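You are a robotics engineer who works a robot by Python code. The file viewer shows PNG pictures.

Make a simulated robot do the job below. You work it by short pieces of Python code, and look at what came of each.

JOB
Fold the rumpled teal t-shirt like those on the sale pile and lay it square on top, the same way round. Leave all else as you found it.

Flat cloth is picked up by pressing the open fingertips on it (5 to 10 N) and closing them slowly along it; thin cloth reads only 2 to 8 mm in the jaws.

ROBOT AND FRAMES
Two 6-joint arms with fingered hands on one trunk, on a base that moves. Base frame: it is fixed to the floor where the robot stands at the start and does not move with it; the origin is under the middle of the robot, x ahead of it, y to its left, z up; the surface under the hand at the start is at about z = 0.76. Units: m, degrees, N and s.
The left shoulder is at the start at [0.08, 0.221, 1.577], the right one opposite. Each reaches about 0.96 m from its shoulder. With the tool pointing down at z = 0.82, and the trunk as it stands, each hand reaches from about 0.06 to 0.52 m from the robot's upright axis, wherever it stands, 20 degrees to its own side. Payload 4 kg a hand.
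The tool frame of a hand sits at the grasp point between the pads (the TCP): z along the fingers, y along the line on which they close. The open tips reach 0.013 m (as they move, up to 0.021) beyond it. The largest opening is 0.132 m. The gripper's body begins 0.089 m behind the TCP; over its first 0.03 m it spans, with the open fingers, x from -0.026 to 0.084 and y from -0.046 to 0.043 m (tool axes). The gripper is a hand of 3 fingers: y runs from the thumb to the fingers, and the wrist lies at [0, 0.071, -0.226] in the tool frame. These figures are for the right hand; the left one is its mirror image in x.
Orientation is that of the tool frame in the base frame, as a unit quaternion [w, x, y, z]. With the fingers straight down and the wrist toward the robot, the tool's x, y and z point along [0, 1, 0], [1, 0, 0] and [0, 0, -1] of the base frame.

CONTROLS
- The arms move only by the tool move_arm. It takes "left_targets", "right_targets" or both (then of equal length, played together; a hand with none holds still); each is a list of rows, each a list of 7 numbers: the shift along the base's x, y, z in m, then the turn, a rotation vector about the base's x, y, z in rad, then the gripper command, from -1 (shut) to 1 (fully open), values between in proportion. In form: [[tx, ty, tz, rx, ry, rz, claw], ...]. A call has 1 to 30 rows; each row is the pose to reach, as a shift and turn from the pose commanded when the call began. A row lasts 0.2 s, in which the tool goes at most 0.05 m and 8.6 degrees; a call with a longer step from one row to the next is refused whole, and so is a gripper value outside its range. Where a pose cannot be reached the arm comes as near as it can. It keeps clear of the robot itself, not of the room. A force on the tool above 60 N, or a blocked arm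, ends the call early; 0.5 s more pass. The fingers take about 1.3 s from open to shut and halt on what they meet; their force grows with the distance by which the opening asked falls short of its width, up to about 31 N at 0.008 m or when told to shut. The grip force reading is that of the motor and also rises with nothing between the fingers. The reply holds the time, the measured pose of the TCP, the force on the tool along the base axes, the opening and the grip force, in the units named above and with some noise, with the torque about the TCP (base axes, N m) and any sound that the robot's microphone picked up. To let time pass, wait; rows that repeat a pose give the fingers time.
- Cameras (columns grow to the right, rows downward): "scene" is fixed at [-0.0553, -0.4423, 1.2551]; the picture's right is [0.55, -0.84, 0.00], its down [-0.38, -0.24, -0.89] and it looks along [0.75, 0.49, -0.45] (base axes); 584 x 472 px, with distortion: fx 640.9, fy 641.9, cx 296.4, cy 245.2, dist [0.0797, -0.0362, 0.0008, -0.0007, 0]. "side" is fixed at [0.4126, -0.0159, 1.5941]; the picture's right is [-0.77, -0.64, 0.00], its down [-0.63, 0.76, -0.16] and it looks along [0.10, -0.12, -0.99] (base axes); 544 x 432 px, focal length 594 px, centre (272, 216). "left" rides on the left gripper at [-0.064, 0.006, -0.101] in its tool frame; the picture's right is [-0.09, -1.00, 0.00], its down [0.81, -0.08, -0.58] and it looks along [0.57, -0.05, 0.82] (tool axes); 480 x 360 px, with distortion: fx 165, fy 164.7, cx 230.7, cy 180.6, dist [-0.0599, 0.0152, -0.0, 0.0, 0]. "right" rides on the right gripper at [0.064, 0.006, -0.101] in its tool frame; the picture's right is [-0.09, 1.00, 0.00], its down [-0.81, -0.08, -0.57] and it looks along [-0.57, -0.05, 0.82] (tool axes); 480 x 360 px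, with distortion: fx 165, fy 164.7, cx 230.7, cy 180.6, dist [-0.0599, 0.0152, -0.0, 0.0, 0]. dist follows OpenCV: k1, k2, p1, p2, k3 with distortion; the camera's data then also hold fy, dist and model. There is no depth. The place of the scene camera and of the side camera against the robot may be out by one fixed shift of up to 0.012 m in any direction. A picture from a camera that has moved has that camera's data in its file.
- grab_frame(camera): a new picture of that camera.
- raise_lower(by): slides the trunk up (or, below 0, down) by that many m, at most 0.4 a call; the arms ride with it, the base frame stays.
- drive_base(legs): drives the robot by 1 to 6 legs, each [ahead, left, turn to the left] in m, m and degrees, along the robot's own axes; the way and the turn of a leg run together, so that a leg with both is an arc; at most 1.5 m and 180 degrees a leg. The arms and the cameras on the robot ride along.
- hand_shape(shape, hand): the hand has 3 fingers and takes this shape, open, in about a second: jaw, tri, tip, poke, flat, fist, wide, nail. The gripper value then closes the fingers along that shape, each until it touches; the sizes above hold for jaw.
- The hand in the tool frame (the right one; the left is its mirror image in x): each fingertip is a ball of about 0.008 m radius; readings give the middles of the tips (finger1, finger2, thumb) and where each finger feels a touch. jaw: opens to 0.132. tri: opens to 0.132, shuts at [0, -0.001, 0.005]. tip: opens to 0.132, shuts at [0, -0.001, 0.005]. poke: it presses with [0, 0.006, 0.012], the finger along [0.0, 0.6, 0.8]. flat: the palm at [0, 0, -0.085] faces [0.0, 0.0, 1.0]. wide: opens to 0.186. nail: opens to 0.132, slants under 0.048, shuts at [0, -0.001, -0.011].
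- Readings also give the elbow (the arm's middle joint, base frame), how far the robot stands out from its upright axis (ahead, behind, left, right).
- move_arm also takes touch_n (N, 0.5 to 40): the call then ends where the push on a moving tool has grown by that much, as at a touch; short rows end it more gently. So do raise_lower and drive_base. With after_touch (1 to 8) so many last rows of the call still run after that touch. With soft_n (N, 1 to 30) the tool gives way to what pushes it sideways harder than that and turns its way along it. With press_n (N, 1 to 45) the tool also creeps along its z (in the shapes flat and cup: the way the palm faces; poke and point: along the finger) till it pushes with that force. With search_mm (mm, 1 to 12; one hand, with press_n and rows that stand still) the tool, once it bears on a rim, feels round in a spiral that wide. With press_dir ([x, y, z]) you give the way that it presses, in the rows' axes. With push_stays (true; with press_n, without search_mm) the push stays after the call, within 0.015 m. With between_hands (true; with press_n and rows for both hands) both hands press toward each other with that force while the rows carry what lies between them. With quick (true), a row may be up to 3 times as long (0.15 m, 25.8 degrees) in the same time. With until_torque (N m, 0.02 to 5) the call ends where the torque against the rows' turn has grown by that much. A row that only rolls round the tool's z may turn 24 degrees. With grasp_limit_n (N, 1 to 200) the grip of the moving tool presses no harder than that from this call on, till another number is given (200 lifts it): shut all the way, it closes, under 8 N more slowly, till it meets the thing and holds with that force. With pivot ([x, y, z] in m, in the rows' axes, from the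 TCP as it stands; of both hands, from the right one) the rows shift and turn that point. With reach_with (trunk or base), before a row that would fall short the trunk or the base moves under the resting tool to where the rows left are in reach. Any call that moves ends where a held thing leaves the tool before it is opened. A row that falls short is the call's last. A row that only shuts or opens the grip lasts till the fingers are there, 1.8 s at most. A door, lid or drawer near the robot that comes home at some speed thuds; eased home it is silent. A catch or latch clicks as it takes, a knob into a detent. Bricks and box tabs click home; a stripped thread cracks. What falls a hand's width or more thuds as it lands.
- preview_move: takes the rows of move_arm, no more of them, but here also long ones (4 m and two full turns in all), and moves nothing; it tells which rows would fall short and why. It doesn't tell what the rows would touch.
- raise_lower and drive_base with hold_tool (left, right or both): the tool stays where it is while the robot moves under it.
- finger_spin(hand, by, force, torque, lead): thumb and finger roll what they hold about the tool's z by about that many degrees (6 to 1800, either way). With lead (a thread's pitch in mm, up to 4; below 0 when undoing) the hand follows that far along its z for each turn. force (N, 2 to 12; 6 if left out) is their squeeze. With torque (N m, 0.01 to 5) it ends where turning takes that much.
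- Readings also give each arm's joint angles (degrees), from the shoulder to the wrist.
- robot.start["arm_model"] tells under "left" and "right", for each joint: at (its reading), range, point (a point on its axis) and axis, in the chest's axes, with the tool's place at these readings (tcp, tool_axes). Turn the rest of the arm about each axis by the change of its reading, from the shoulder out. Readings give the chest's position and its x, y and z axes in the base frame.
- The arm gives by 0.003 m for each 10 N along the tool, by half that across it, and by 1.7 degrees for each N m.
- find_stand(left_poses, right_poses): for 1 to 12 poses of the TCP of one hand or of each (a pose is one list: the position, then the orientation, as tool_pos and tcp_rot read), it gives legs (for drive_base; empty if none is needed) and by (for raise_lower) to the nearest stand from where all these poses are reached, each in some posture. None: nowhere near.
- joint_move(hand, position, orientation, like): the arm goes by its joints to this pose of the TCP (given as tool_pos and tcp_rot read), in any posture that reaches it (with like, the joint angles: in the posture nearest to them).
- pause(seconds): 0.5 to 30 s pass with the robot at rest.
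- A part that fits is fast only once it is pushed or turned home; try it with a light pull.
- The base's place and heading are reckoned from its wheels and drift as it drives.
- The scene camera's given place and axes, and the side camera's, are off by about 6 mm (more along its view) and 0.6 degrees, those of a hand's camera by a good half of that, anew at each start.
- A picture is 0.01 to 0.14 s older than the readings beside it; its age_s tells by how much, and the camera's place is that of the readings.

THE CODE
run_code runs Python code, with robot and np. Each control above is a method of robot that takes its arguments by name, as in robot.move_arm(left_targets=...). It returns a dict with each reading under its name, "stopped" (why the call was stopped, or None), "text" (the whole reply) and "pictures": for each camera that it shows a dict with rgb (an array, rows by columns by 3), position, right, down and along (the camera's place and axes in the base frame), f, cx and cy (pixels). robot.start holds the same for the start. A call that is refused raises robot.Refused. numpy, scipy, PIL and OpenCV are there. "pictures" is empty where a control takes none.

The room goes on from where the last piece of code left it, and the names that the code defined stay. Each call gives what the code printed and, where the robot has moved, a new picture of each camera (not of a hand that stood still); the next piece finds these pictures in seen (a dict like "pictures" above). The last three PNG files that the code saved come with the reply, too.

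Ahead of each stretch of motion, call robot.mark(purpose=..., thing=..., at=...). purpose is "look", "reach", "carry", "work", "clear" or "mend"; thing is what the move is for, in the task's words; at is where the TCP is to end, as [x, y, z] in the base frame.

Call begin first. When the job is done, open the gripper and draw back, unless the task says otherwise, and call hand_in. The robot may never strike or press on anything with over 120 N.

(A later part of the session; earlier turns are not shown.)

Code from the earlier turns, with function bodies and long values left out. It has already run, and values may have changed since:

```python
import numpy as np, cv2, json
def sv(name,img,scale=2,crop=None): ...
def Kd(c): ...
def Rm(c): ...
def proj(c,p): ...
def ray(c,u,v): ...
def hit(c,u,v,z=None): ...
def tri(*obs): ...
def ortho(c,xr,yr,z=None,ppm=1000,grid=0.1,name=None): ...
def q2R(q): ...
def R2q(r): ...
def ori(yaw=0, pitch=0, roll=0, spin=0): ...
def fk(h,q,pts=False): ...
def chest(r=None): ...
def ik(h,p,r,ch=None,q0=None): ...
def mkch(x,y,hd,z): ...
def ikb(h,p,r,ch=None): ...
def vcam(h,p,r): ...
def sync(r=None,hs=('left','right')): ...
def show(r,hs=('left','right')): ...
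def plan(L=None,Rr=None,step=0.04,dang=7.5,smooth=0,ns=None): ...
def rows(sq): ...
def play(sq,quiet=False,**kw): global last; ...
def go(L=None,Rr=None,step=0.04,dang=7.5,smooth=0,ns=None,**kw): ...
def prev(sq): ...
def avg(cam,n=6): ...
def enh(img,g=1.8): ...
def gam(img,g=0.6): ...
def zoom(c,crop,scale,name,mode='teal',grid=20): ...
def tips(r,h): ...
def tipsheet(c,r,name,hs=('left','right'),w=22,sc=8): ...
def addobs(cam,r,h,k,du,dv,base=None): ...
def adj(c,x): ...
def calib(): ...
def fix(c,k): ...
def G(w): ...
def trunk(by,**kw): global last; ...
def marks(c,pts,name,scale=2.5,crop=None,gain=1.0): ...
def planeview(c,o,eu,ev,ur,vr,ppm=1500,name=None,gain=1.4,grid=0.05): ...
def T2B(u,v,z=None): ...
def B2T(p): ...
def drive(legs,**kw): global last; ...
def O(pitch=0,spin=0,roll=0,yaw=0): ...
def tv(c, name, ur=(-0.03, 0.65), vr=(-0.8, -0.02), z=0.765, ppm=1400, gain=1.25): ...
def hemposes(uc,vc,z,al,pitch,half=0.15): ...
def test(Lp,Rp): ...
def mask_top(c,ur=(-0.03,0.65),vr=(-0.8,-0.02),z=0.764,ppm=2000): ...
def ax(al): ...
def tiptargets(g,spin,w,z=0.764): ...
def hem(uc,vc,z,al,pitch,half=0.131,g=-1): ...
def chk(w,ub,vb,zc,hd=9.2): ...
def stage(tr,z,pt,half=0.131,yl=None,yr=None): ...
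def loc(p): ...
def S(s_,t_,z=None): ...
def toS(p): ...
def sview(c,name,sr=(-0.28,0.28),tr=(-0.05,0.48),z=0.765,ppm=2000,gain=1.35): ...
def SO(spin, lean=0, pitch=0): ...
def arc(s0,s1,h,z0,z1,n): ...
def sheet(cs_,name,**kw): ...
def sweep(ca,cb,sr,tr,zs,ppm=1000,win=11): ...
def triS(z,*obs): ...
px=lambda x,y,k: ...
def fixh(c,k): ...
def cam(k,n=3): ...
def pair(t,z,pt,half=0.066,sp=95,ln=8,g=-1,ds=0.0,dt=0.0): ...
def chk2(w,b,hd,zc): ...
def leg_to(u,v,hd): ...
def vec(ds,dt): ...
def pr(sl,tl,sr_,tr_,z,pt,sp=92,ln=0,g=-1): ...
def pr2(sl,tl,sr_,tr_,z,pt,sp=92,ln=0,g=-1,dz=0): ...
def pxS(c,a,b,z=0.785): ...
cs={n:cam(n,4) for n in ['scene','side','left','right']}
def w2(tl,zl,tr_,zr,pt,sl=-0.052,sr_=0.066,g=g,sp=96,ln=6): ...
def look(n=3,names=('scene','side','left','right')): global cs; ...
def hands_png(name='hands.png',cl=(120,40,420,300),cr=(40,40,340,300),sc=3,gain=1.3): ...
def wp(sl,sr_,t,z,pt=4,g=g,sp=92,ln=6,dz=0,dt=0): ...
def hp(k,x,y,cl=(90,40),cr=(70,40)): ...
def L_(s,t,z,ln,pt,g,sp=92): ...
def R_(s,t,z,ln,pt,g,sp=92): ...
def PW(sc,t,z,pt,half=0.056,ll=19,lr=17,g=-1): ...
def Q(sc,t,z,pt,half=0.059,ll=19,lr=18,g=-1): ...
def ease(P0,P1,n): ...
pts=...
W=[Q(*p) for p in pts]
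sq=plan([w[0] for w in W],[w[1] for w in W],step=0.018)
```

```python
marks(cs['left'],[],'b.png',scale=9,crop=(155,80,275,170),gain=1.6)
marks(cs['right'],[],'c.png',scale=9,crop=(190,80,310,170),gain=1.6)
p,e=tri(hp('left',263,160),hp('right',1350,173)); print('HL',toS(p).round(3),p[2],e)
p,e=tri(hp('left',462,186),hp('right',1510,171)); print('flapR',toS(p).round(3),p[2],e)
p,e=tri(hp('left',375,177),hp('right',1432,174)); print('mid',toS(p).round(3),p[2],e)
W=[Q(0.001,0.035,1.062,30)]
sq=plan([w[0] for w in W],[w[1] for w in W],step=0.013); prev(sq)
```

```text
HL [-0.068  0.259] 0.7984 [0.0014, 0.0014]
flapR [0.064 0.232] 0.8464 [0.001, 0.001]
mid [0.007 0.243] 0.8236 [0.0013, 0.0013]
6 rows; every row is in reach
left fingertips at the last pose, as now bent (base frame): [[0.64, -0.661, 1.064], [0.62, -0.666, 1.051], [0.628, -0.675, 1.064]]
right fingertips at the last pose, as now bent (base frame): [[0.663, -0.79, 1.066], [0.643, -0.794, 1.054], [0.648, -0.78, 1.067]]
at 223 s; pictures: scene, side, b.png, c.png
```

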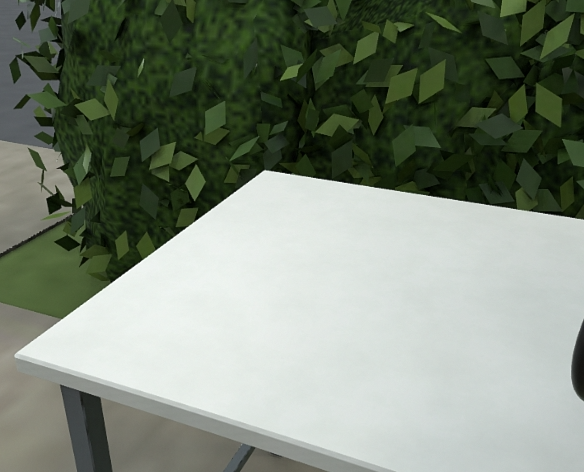

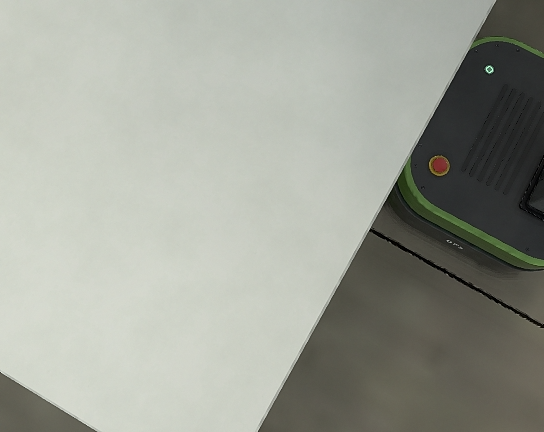

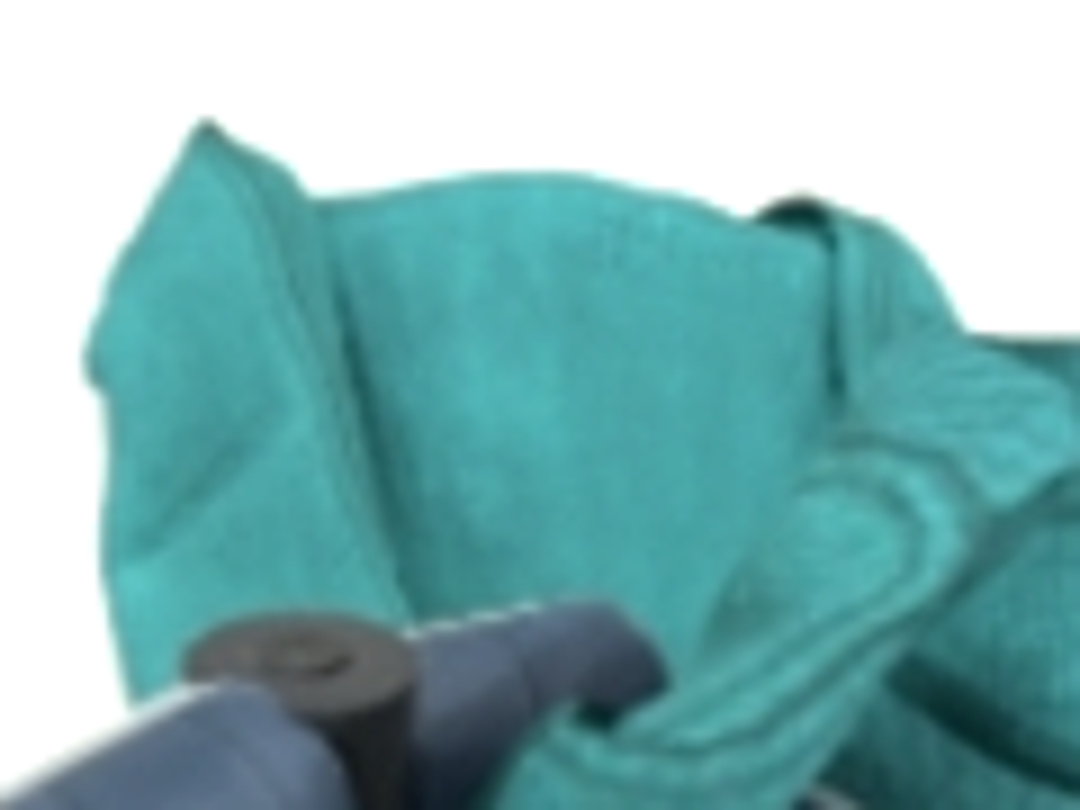

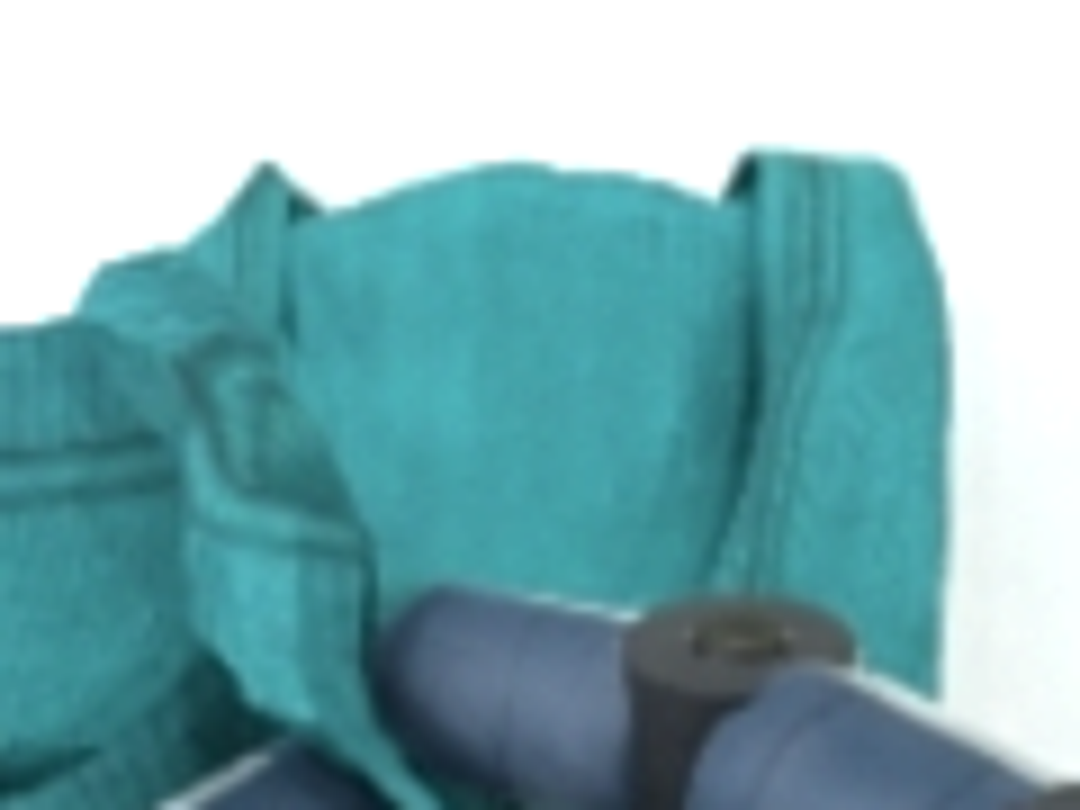

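```python
robot.mark(purpose="work",thing="teal t-shirt",at=list(S(0.06,0.035,1.062)))
r=play(sq)
look(2,('left','right')); hands_png(cl=(90,20,390,280),cr=(70,20,370,280))
sheet([cs['left'],cs['right']],'a.png',sr=(-0.17,0.17),tr=(-0.06,0.30),z=0.82,ppm=2600,gain=1.3)
```

```text
t 225.9 stopped: None
  left [0.6287, -0.6712, 1.0611] F [-0.3, 0.5, 0.6] w 0.0114 gf 31.1 q [-31.3, -5.3, 0.0, 133.1, 37.8, -74.4, 114.3]
  right [0.6491, -0.7866, 1.0631] F [-0.2, 0.6, -0.2] w 0.0119 gf 31.4 q [23.1, -8.8, 0.0, 137.4, 70.9, -109.1, 90.8]
   ["left joints allow a turn about the tool's z of: [50.0, -40.0]", "right joints allow a turn about the tool's z of: [60.0, -10.0]"]
at 227 s; pictures: scene, right, left, side, hands.png, a.png
```

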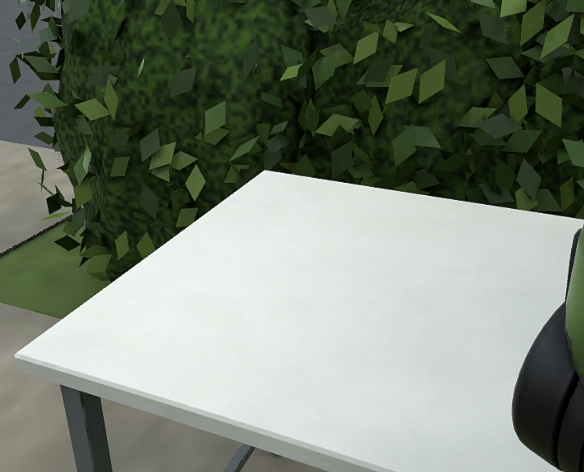

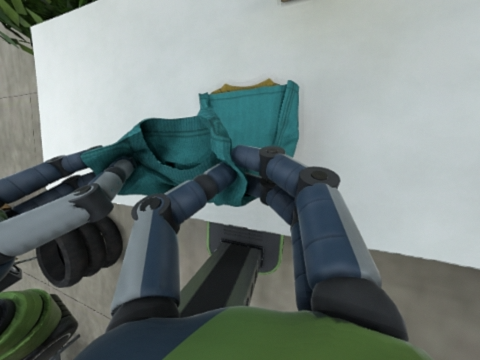

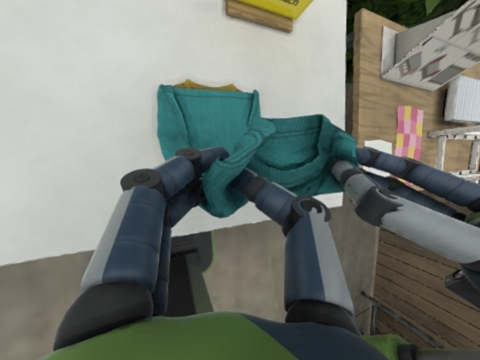

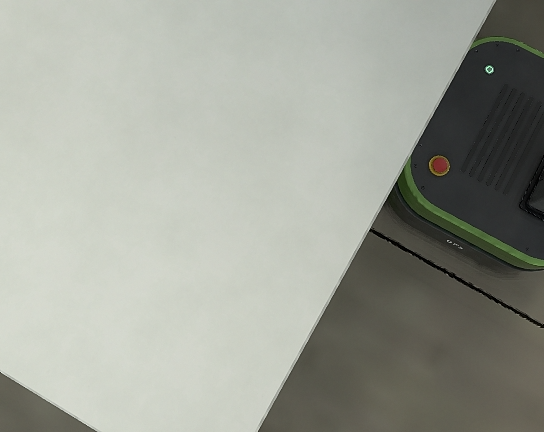

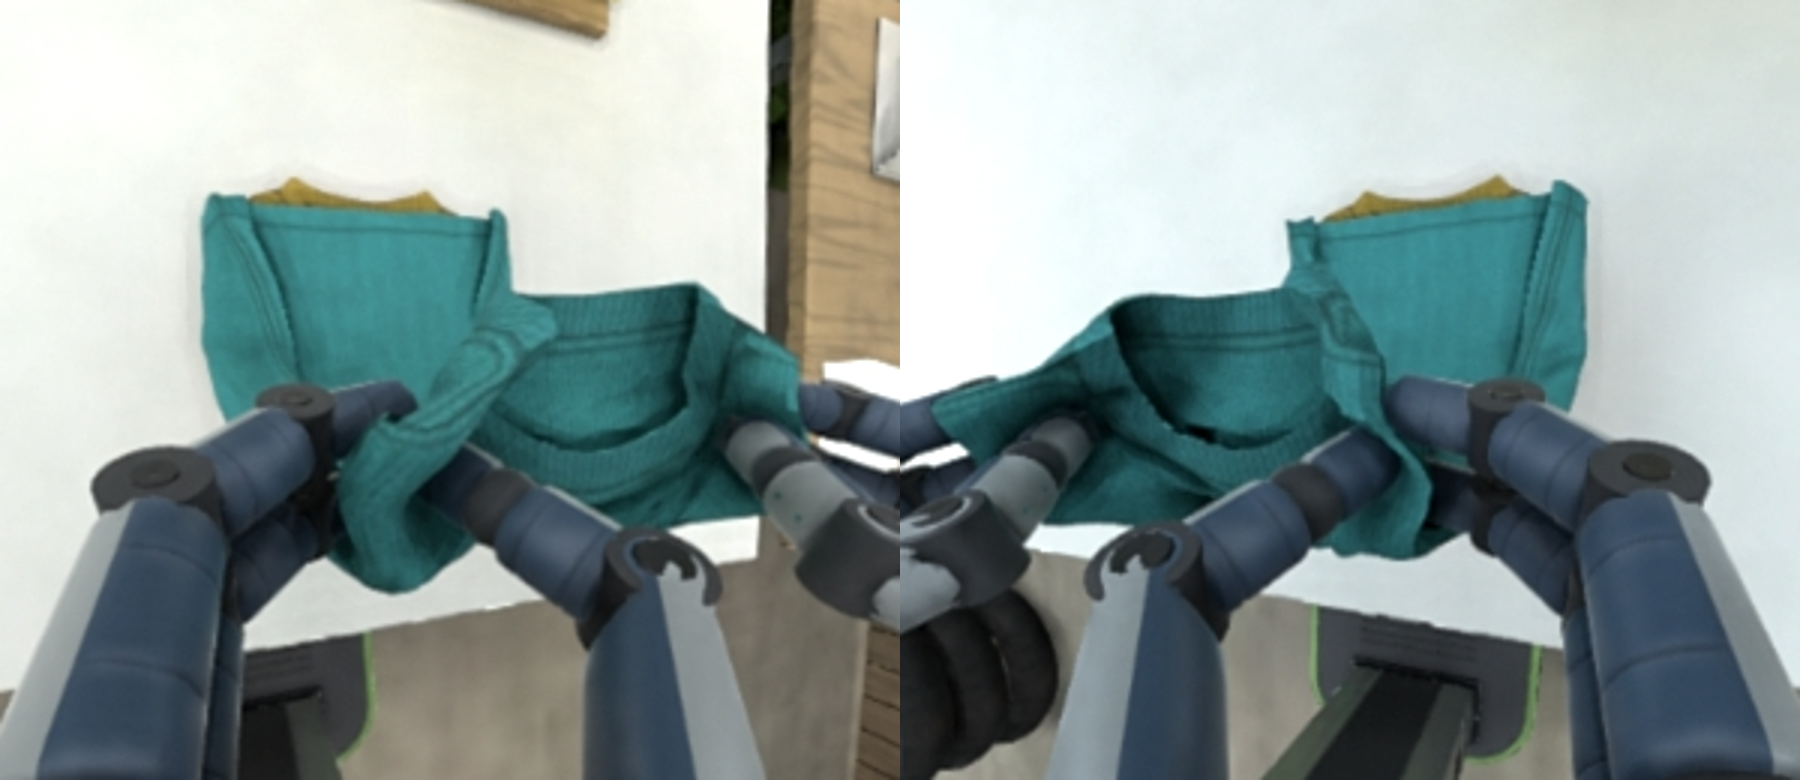

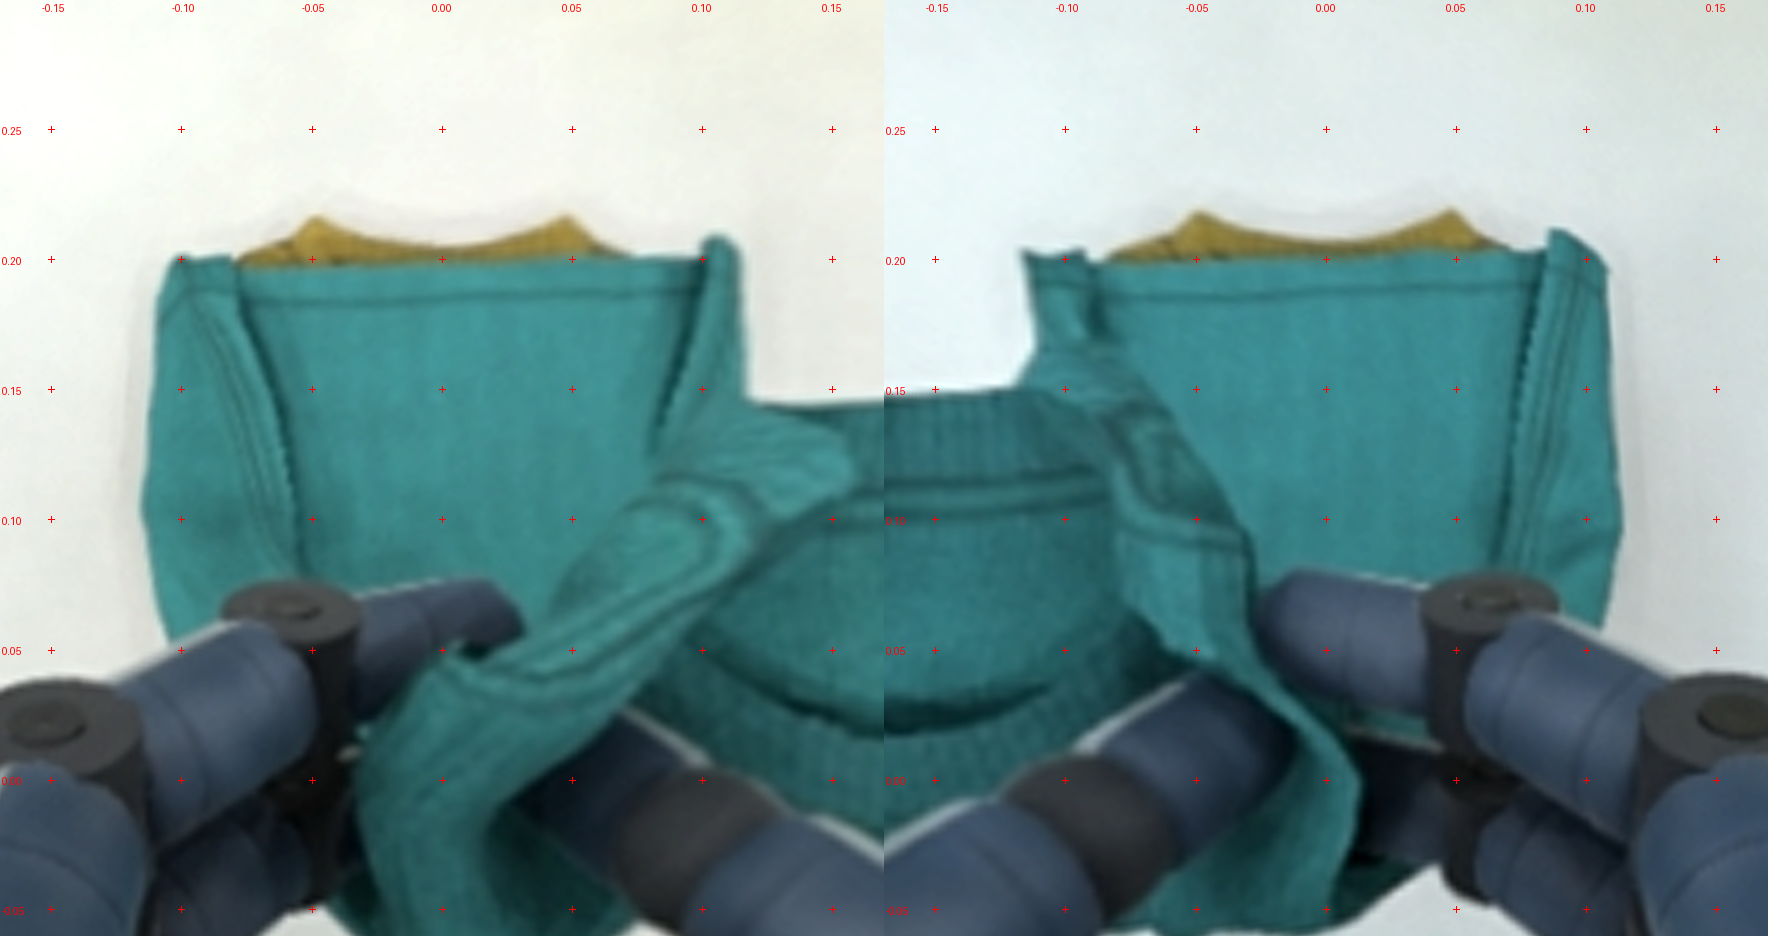

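```python
look(6,('left','right'))
marks(cs['left'],[],'b.png',scale=9,crop=(145,68,275,170),gain=1.7)
marks(cs['right'],[],'c.png',scale=9,crop=(185,68,315,170),gain=1.7)
kw=dict(cl=(90,20),cr=(70,20))
for nm,a,b in [('Lin',(248,199),(1315,219)),('Lout',(211,194),(1287,221)),('Rin',(492,211),(1553,181)),('neckL',(294,177),(1367,191)),('neckR',(428,191),(1501,175))]:
    p,e=tri(hp('left',*a,**kw),hp('right',*b,**kw)); print(nm,toS(p).round(3),p[2],e)
```

```text
Lin [-0.08   0.192] 0.8401 [0.0011, 0.0011]
Lout [-0.102  0.192] 0.8435 [0.0009, 0.0009]
Rin [0.087 0.196] 0.8496 [0.0017, 0.0017]
neckL [-0.048  0.218] 0.8197 [0.0009, 0.0009]
neckR [0.051 0.219] 0.8177 [0.001, 0.001]
at 228 s; pictures: b.png, c.png
```

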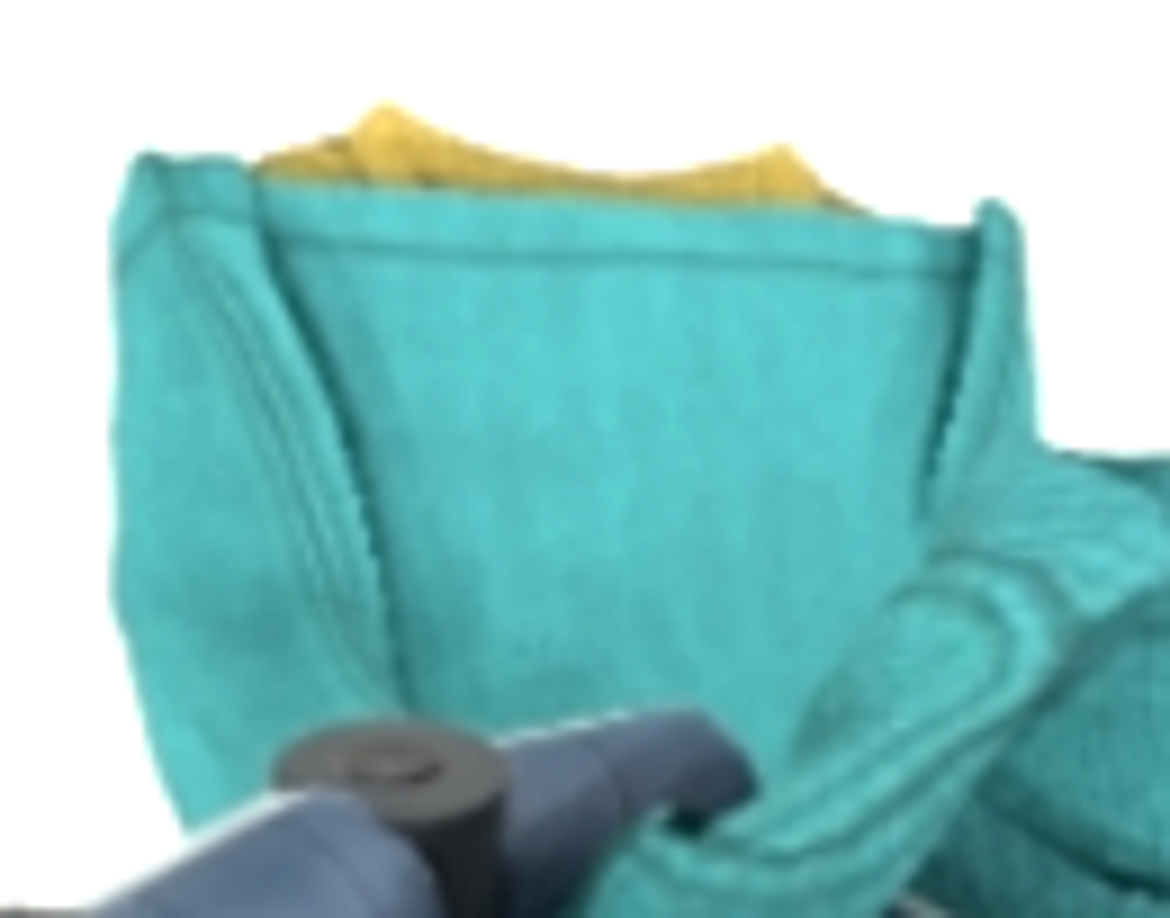

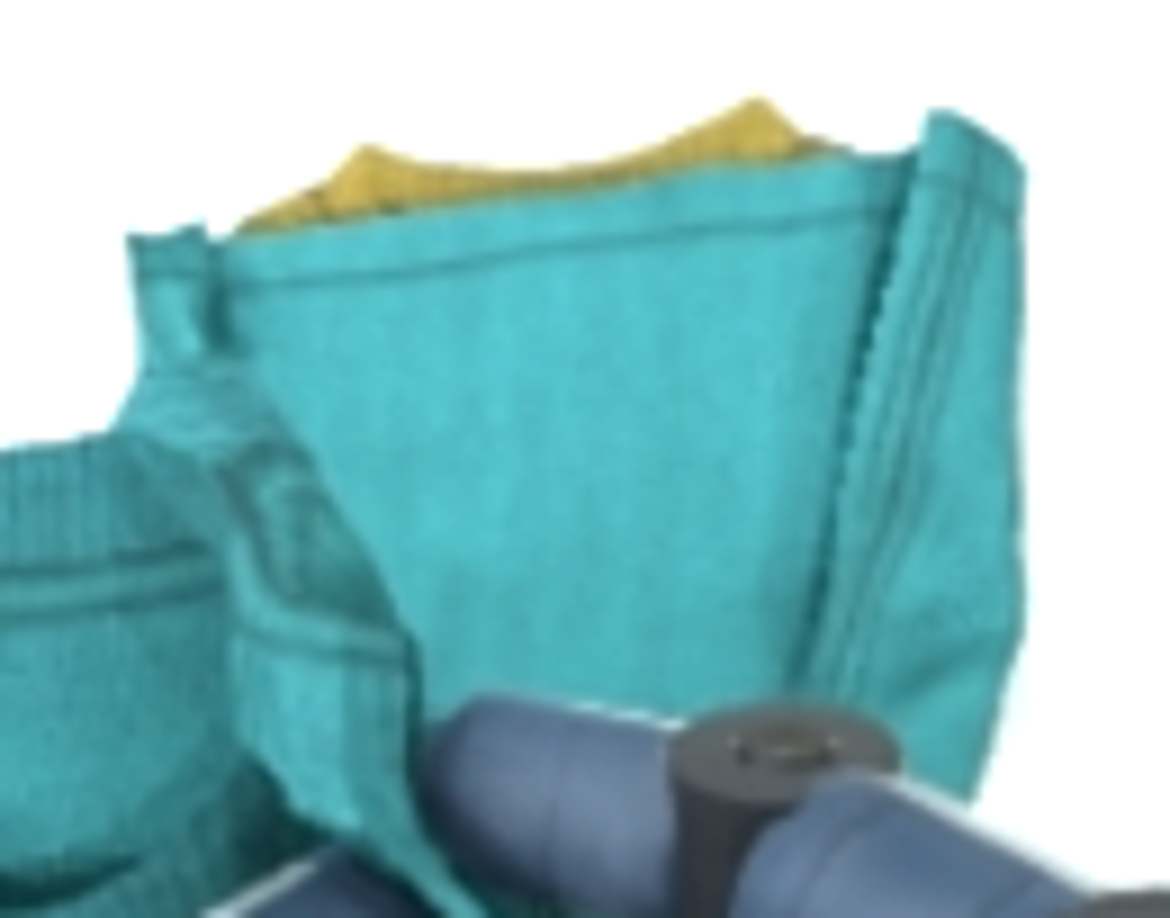

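```python
pts=[(0.001,0.015,1.01,30),(0.001,-0.03,0.95,28),(0.001,-0.055,0.895,24),(0.001,-0.05,0.85,18),(0.001,-0.035,0.825,14)]
W=[Q(*p) for p in pts]
sq=plan([w[0] for w in W],[w[1] for w in W],step=0.02,smooth=1); prev(sq)
W2=W+[Q(0.0,-0.03,0.89,10,half=0.075,ll=10,lr=10),Q(0.0,0.16,0.88,2,half=0.1,ll=5,lr=5),Q(0.0,0.16,0.835,2,half=0.1,ll=5,lr=5),Q(0.0,0.16,0.84,2,half=0.05,ll=15,lr=15)]
sq2=plan([w[0] for w in W2],[w[1] for w in W2],step=0.04); prev(sq2)
```

```text
16 rows; right hand would fall short: row 7, 8, 9, 10, 11, 12, 13, 14, 15 (row 7: the arm would meet the robot's body; short by 0.006 m and 0.0 degrees; another posture of the arm reaches the last pose; with reach_with the robot looks for a place from which the rows are in reach)
left fingertips at the last pose, as now bent (base frame): [[0.571, -0.674, 0.823], [0.548, -0.679, 0.816], [0.56, -0.688, 0.827]]
right fingertips at the last pose, as now bent (base frame): [[0.594, -0.803, 0.826], [0.572, -0.807, 0.82], [0.58, -0.793, 0.83]]
20 rows; right hand would fall short: row 4, 5, 6, 7, 8 (row 4: the arm would meet the robot's body; short by 0.008 m and 0.0 degrees; another posture of the arm reaches the last pose; with reach_with the robot looks for a place from which the rows are in reach)
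left fingertips at the last pose, as now bent (base frame): [[0.763, -0.646, 0.836], [0.74, -0.65, 0.834], [0.754, -0.66, 0.842]]
right fingertips at the last pose, as now bent (base frame): [[0.784, -0.757, 0.839], [0.76, -0.761, 0.838], [0.77, -0.747, 0.845]]
at 228 s; pictures: scene, side
```

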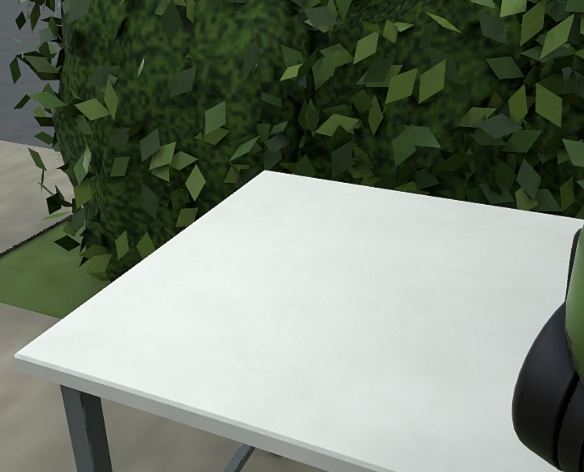

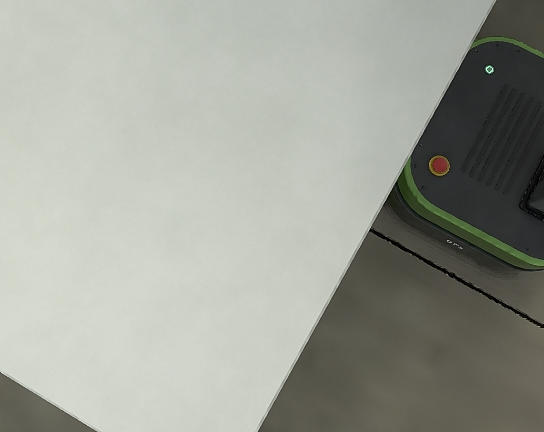

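```python
for pts in ([(0.001,0.015,1.01,24),(0.001,-0.025,0.95,15),(0.001,-0.045,0.895,9),(0.001,-0.045,0.85,6),(0.001,-0.035,0.822,6)],
            [(0.001,0.015,1.01,24),(0.001,-0.015,0.95,15),(0.001,-0.03,0.895,10),(0.001,-0.03,0.85,8),(0.001,-0.02,0.825,8)]):
    W=[Q(*p,ll=17,lr=15) for p in pts]
    sq=plan([w[0] for w in W],[w[1] for w in W],step=0.02,smooth=1); prev(sq)
```

```text
15 rows; every row is in reach
left fingertips at the last pose, as now bent (base frame): [[0.57, -0.674, 0.819], [0.547, -0.679, 0.815], [0.561, -0.688, 0.824]]
right fingertips at the last pose, as now bent (base frame): [[0.594, -0.803, 0.822], [0.571, -0.807, 0.819], [0.58, -0.793, 0.827]]
15 rows; every row is in reach
left fingertips at the last pose, as now bent (base frame): [[0.585, -0.671, 0.822], [0.562, -0.676, 0.818], [0.575, -0.685, 0.827]]
right fingertips at the last pose, as now bent (base frame): [[0.609, -0.8, 0.825], [0.586, -0.804, 0.822], [0.595, -0.79, 0.83]]
at 228 s; pictures: scene, side
```

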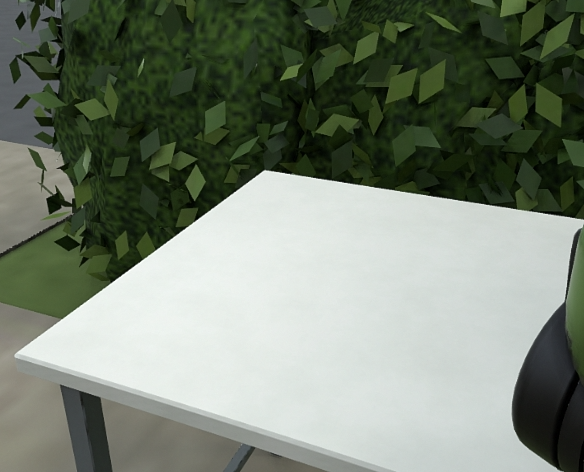

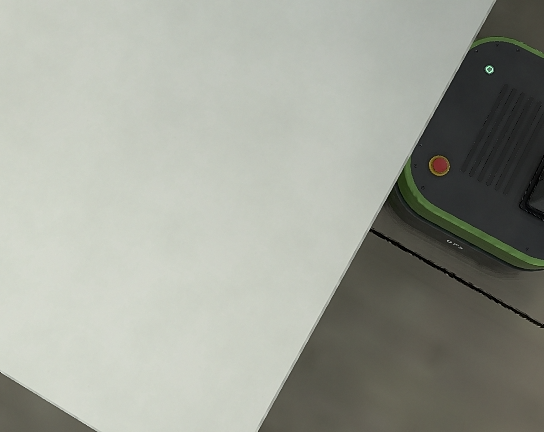

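```python
robot.mark(purpose="work",thing="teal t-shirt",at=list(S(0.06,-0.015,0.965)))
W=[Q(0.001,0.018,1.01,24,ll=18,lr=17),Q(0.001,-0.01,0.965,17,ll=17,lr=15)]
sq=plan([w[0] for w in W],[w[1] for w in W],step=0.018,smooth=1); prev(sq)
r=play(sq)
look(3,('left','right')); hands_png(cl=(70,0,370,260),cr=(90,0,390,260))
sheet([cs['left'],cs['right']],'a.png',sr=(-0.17,0.17),tr=(-0.1,0.26),z=0.825,ppm=2600,gain=1.3)
```

```text
7 rows; every row is in reach
left fingertips at the last pose, as now bent (base frame): [[0.595, -0.67, 0.964], [0.573, -0.674, 0.956], [0.585, -0.684, 0.967]]
right fingertips at the last pose, as now bent (base frame): [[0.619, -0.798, 0.967], [0.596, -0.803, 0.96], [0.604, -0.789, 0.97]]
t 230.1 stopped: None
  left [0.5843, -0.6804, 0.9647] F [0.1, -0.7, -0.4] w 0.011 gf 30.6 q [-33.1, -10.9, 0.0, 124.7, 40.5, -69.6, 117.0]
  right [0.6065, -0.7932, 0.9669] F [-0.8, 0.1, -0.4] w 0.0119 gf 31.1 q [21.3, -15.9, 0.0, 130.1, 61.7, -109.1, 87.0]
   ["left joints allow a turn about the tool's z of: [60.0, -40.0]", "right joints allow a turn about the tool's z of: [30.0, -10.0]"]
at 232 s; pictures: scene, right, left, side, hands.png, a.png
```

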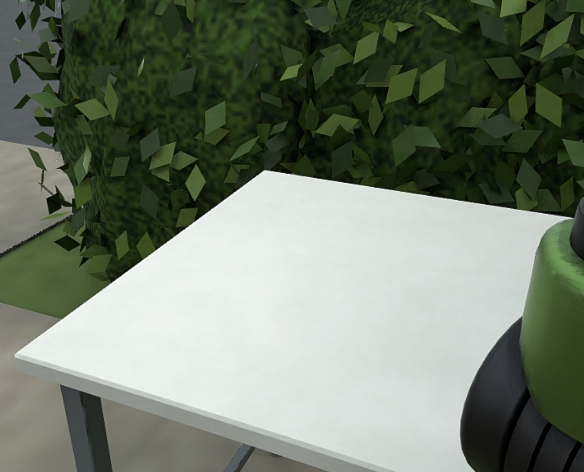

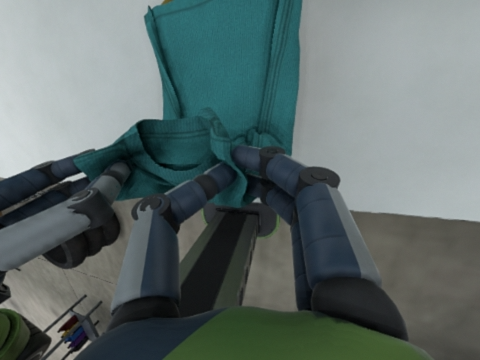

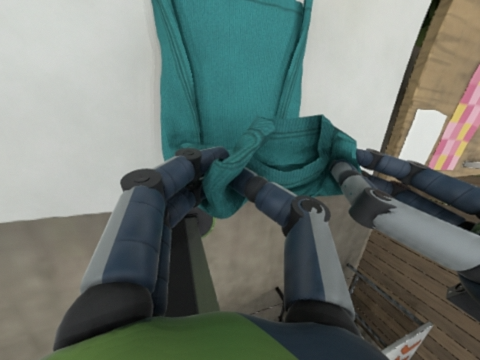

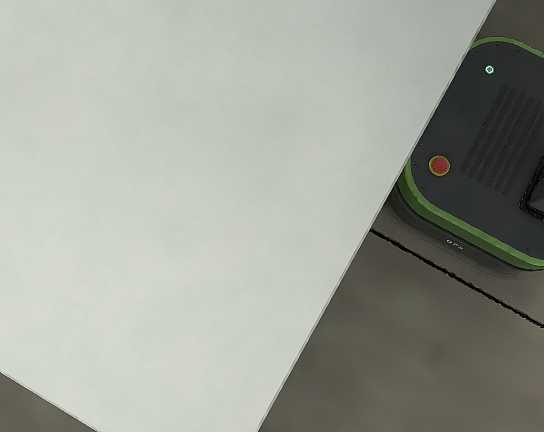

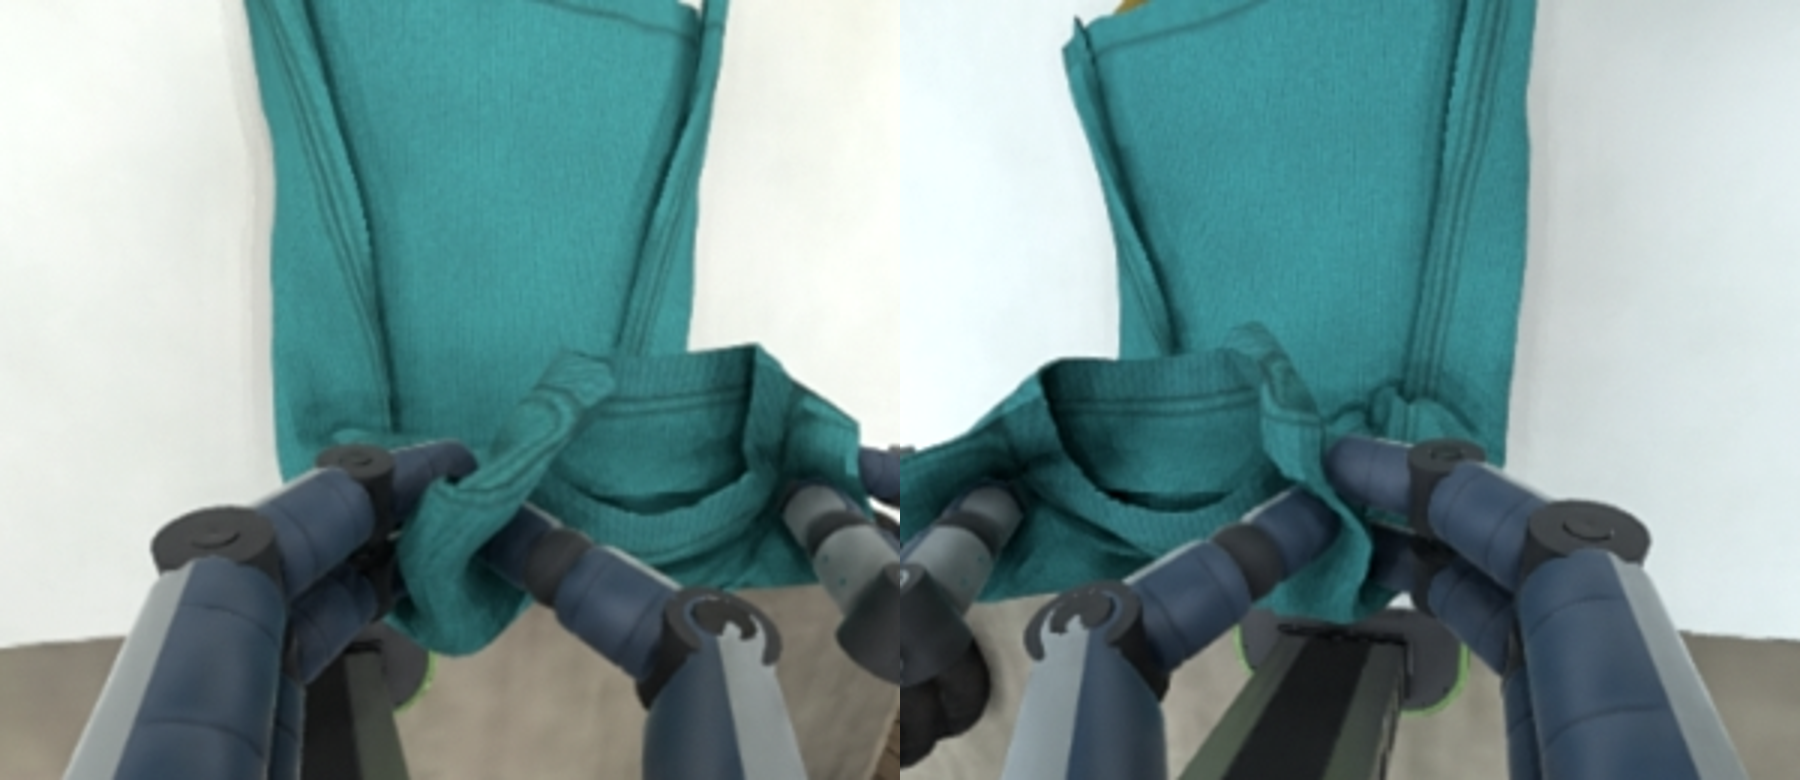

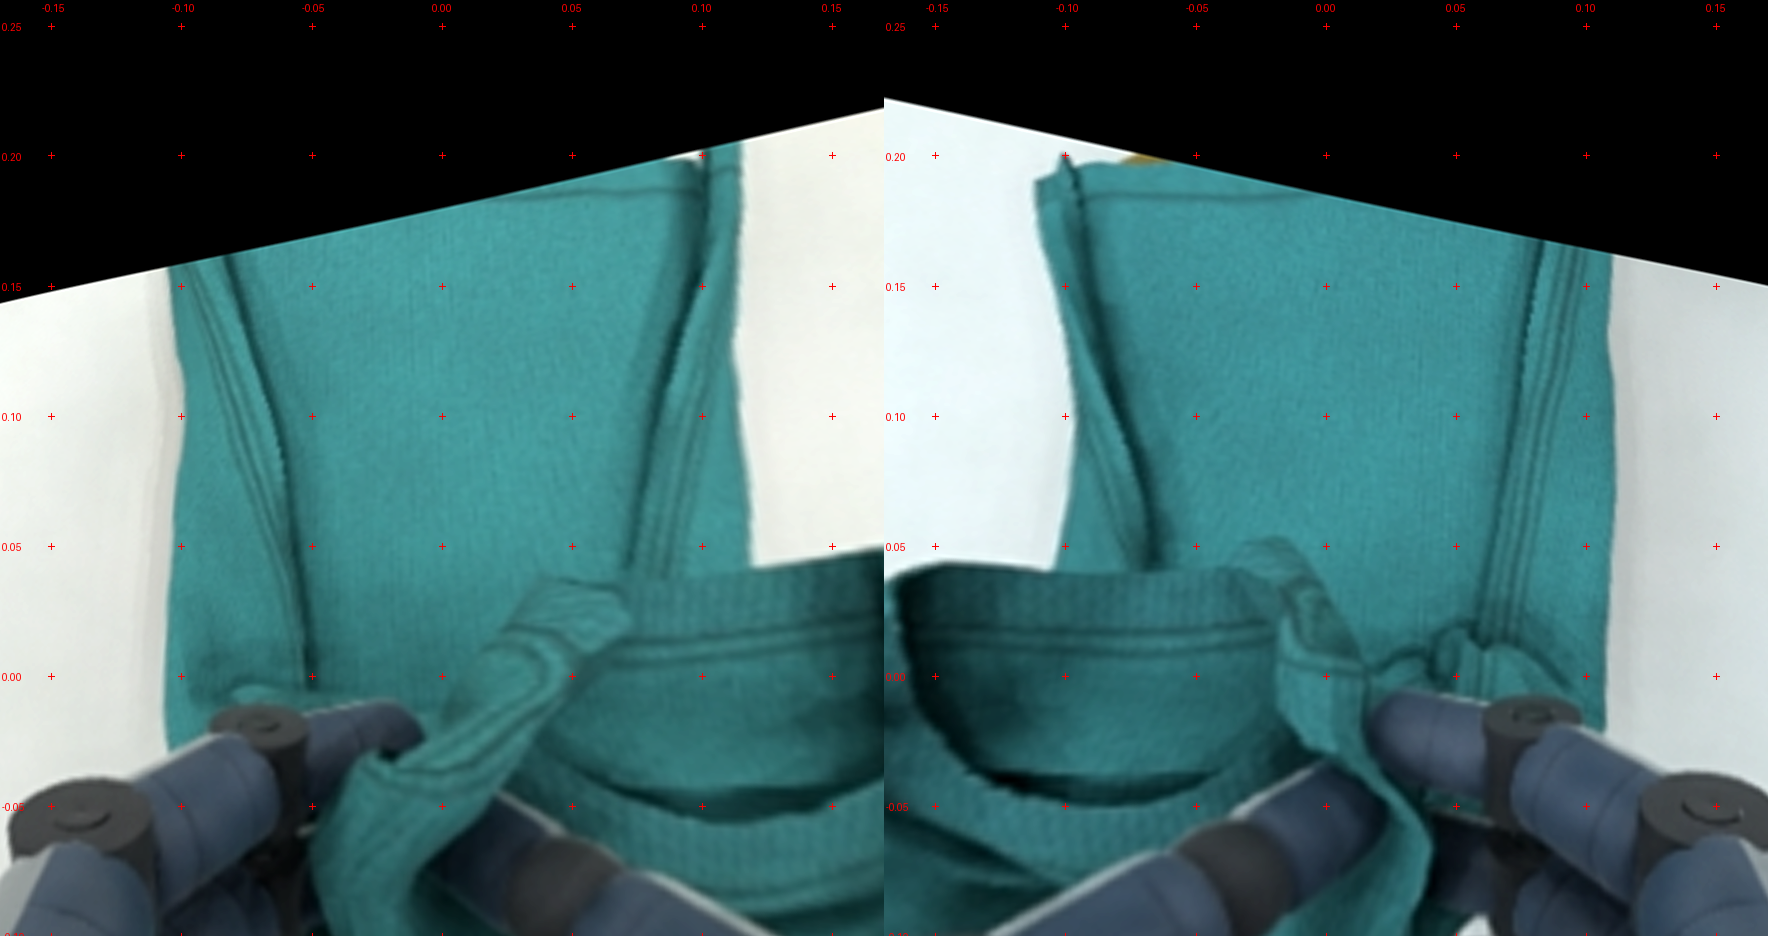

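```python
robot.mark(purpose="mend",thing="collar end of the teal t-shirt",at=list(S(0.06,-0.04,0.828)))
W=[Q(0.001,-0.038,0.915,10,ll=16,lr=14),Q(0.001,-0.048,0.865,5,ll=15,lr=13),Q(0.001,-0.04,0.828,4,ll=14,lr=13)]
sq=plan([w[0] for w in W],[w[1] for w in W],step=0.018,smooth=1); prev(sq)
r=play(sq)
look(2,('left','right')); hands_png(cl=(70,0,370,280),cr=(90,0,390,280))
sheet([cs['left'],cs['right']],'a.png',sr=(-0.17,0.17),tr=(-0.16,0.12),z=0.80,ppm=2600,gain=1.3)
```

```text
10 rows; every row is in reach
left fingertips at the last pose, as now bent (base frame): [[0.565, -0.675, 0.825], [0.542, -0.68, 0.822], [0.556, -0.689, 0.83]]
right fingertips at the last pose, as now bent (base frame): [[0.589, -0.804, 0.827], [0.566, -0.808, 0.826], [0.575, -0.794, 0.833]]
t 235.1 stopped: None
  left [0.5536, -0.6847, 0.8291] F [0.7, -0.8, -0.1] w 0.011 gf 30.7 q [-33.3, -10.9, 0.0, 104.4, 46.3, -63.0, 112.5]
  right [0.5752, -0.7981, 0.8294] F [-0.4, -0.1, 0.3] w 0.0118 gf 30.4 q [19.0, -16.9, 0.0, 109.9, 53.0, -103.0, 79.1]
   ["left joints allow a turn about the tool's z of: [80.0, -40.0]", "right joints allow a turn about the tool's z of: [30.0, -20.0]"]
at 237 s; pictures: scene, right, left, side, hands.png, a.png
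```

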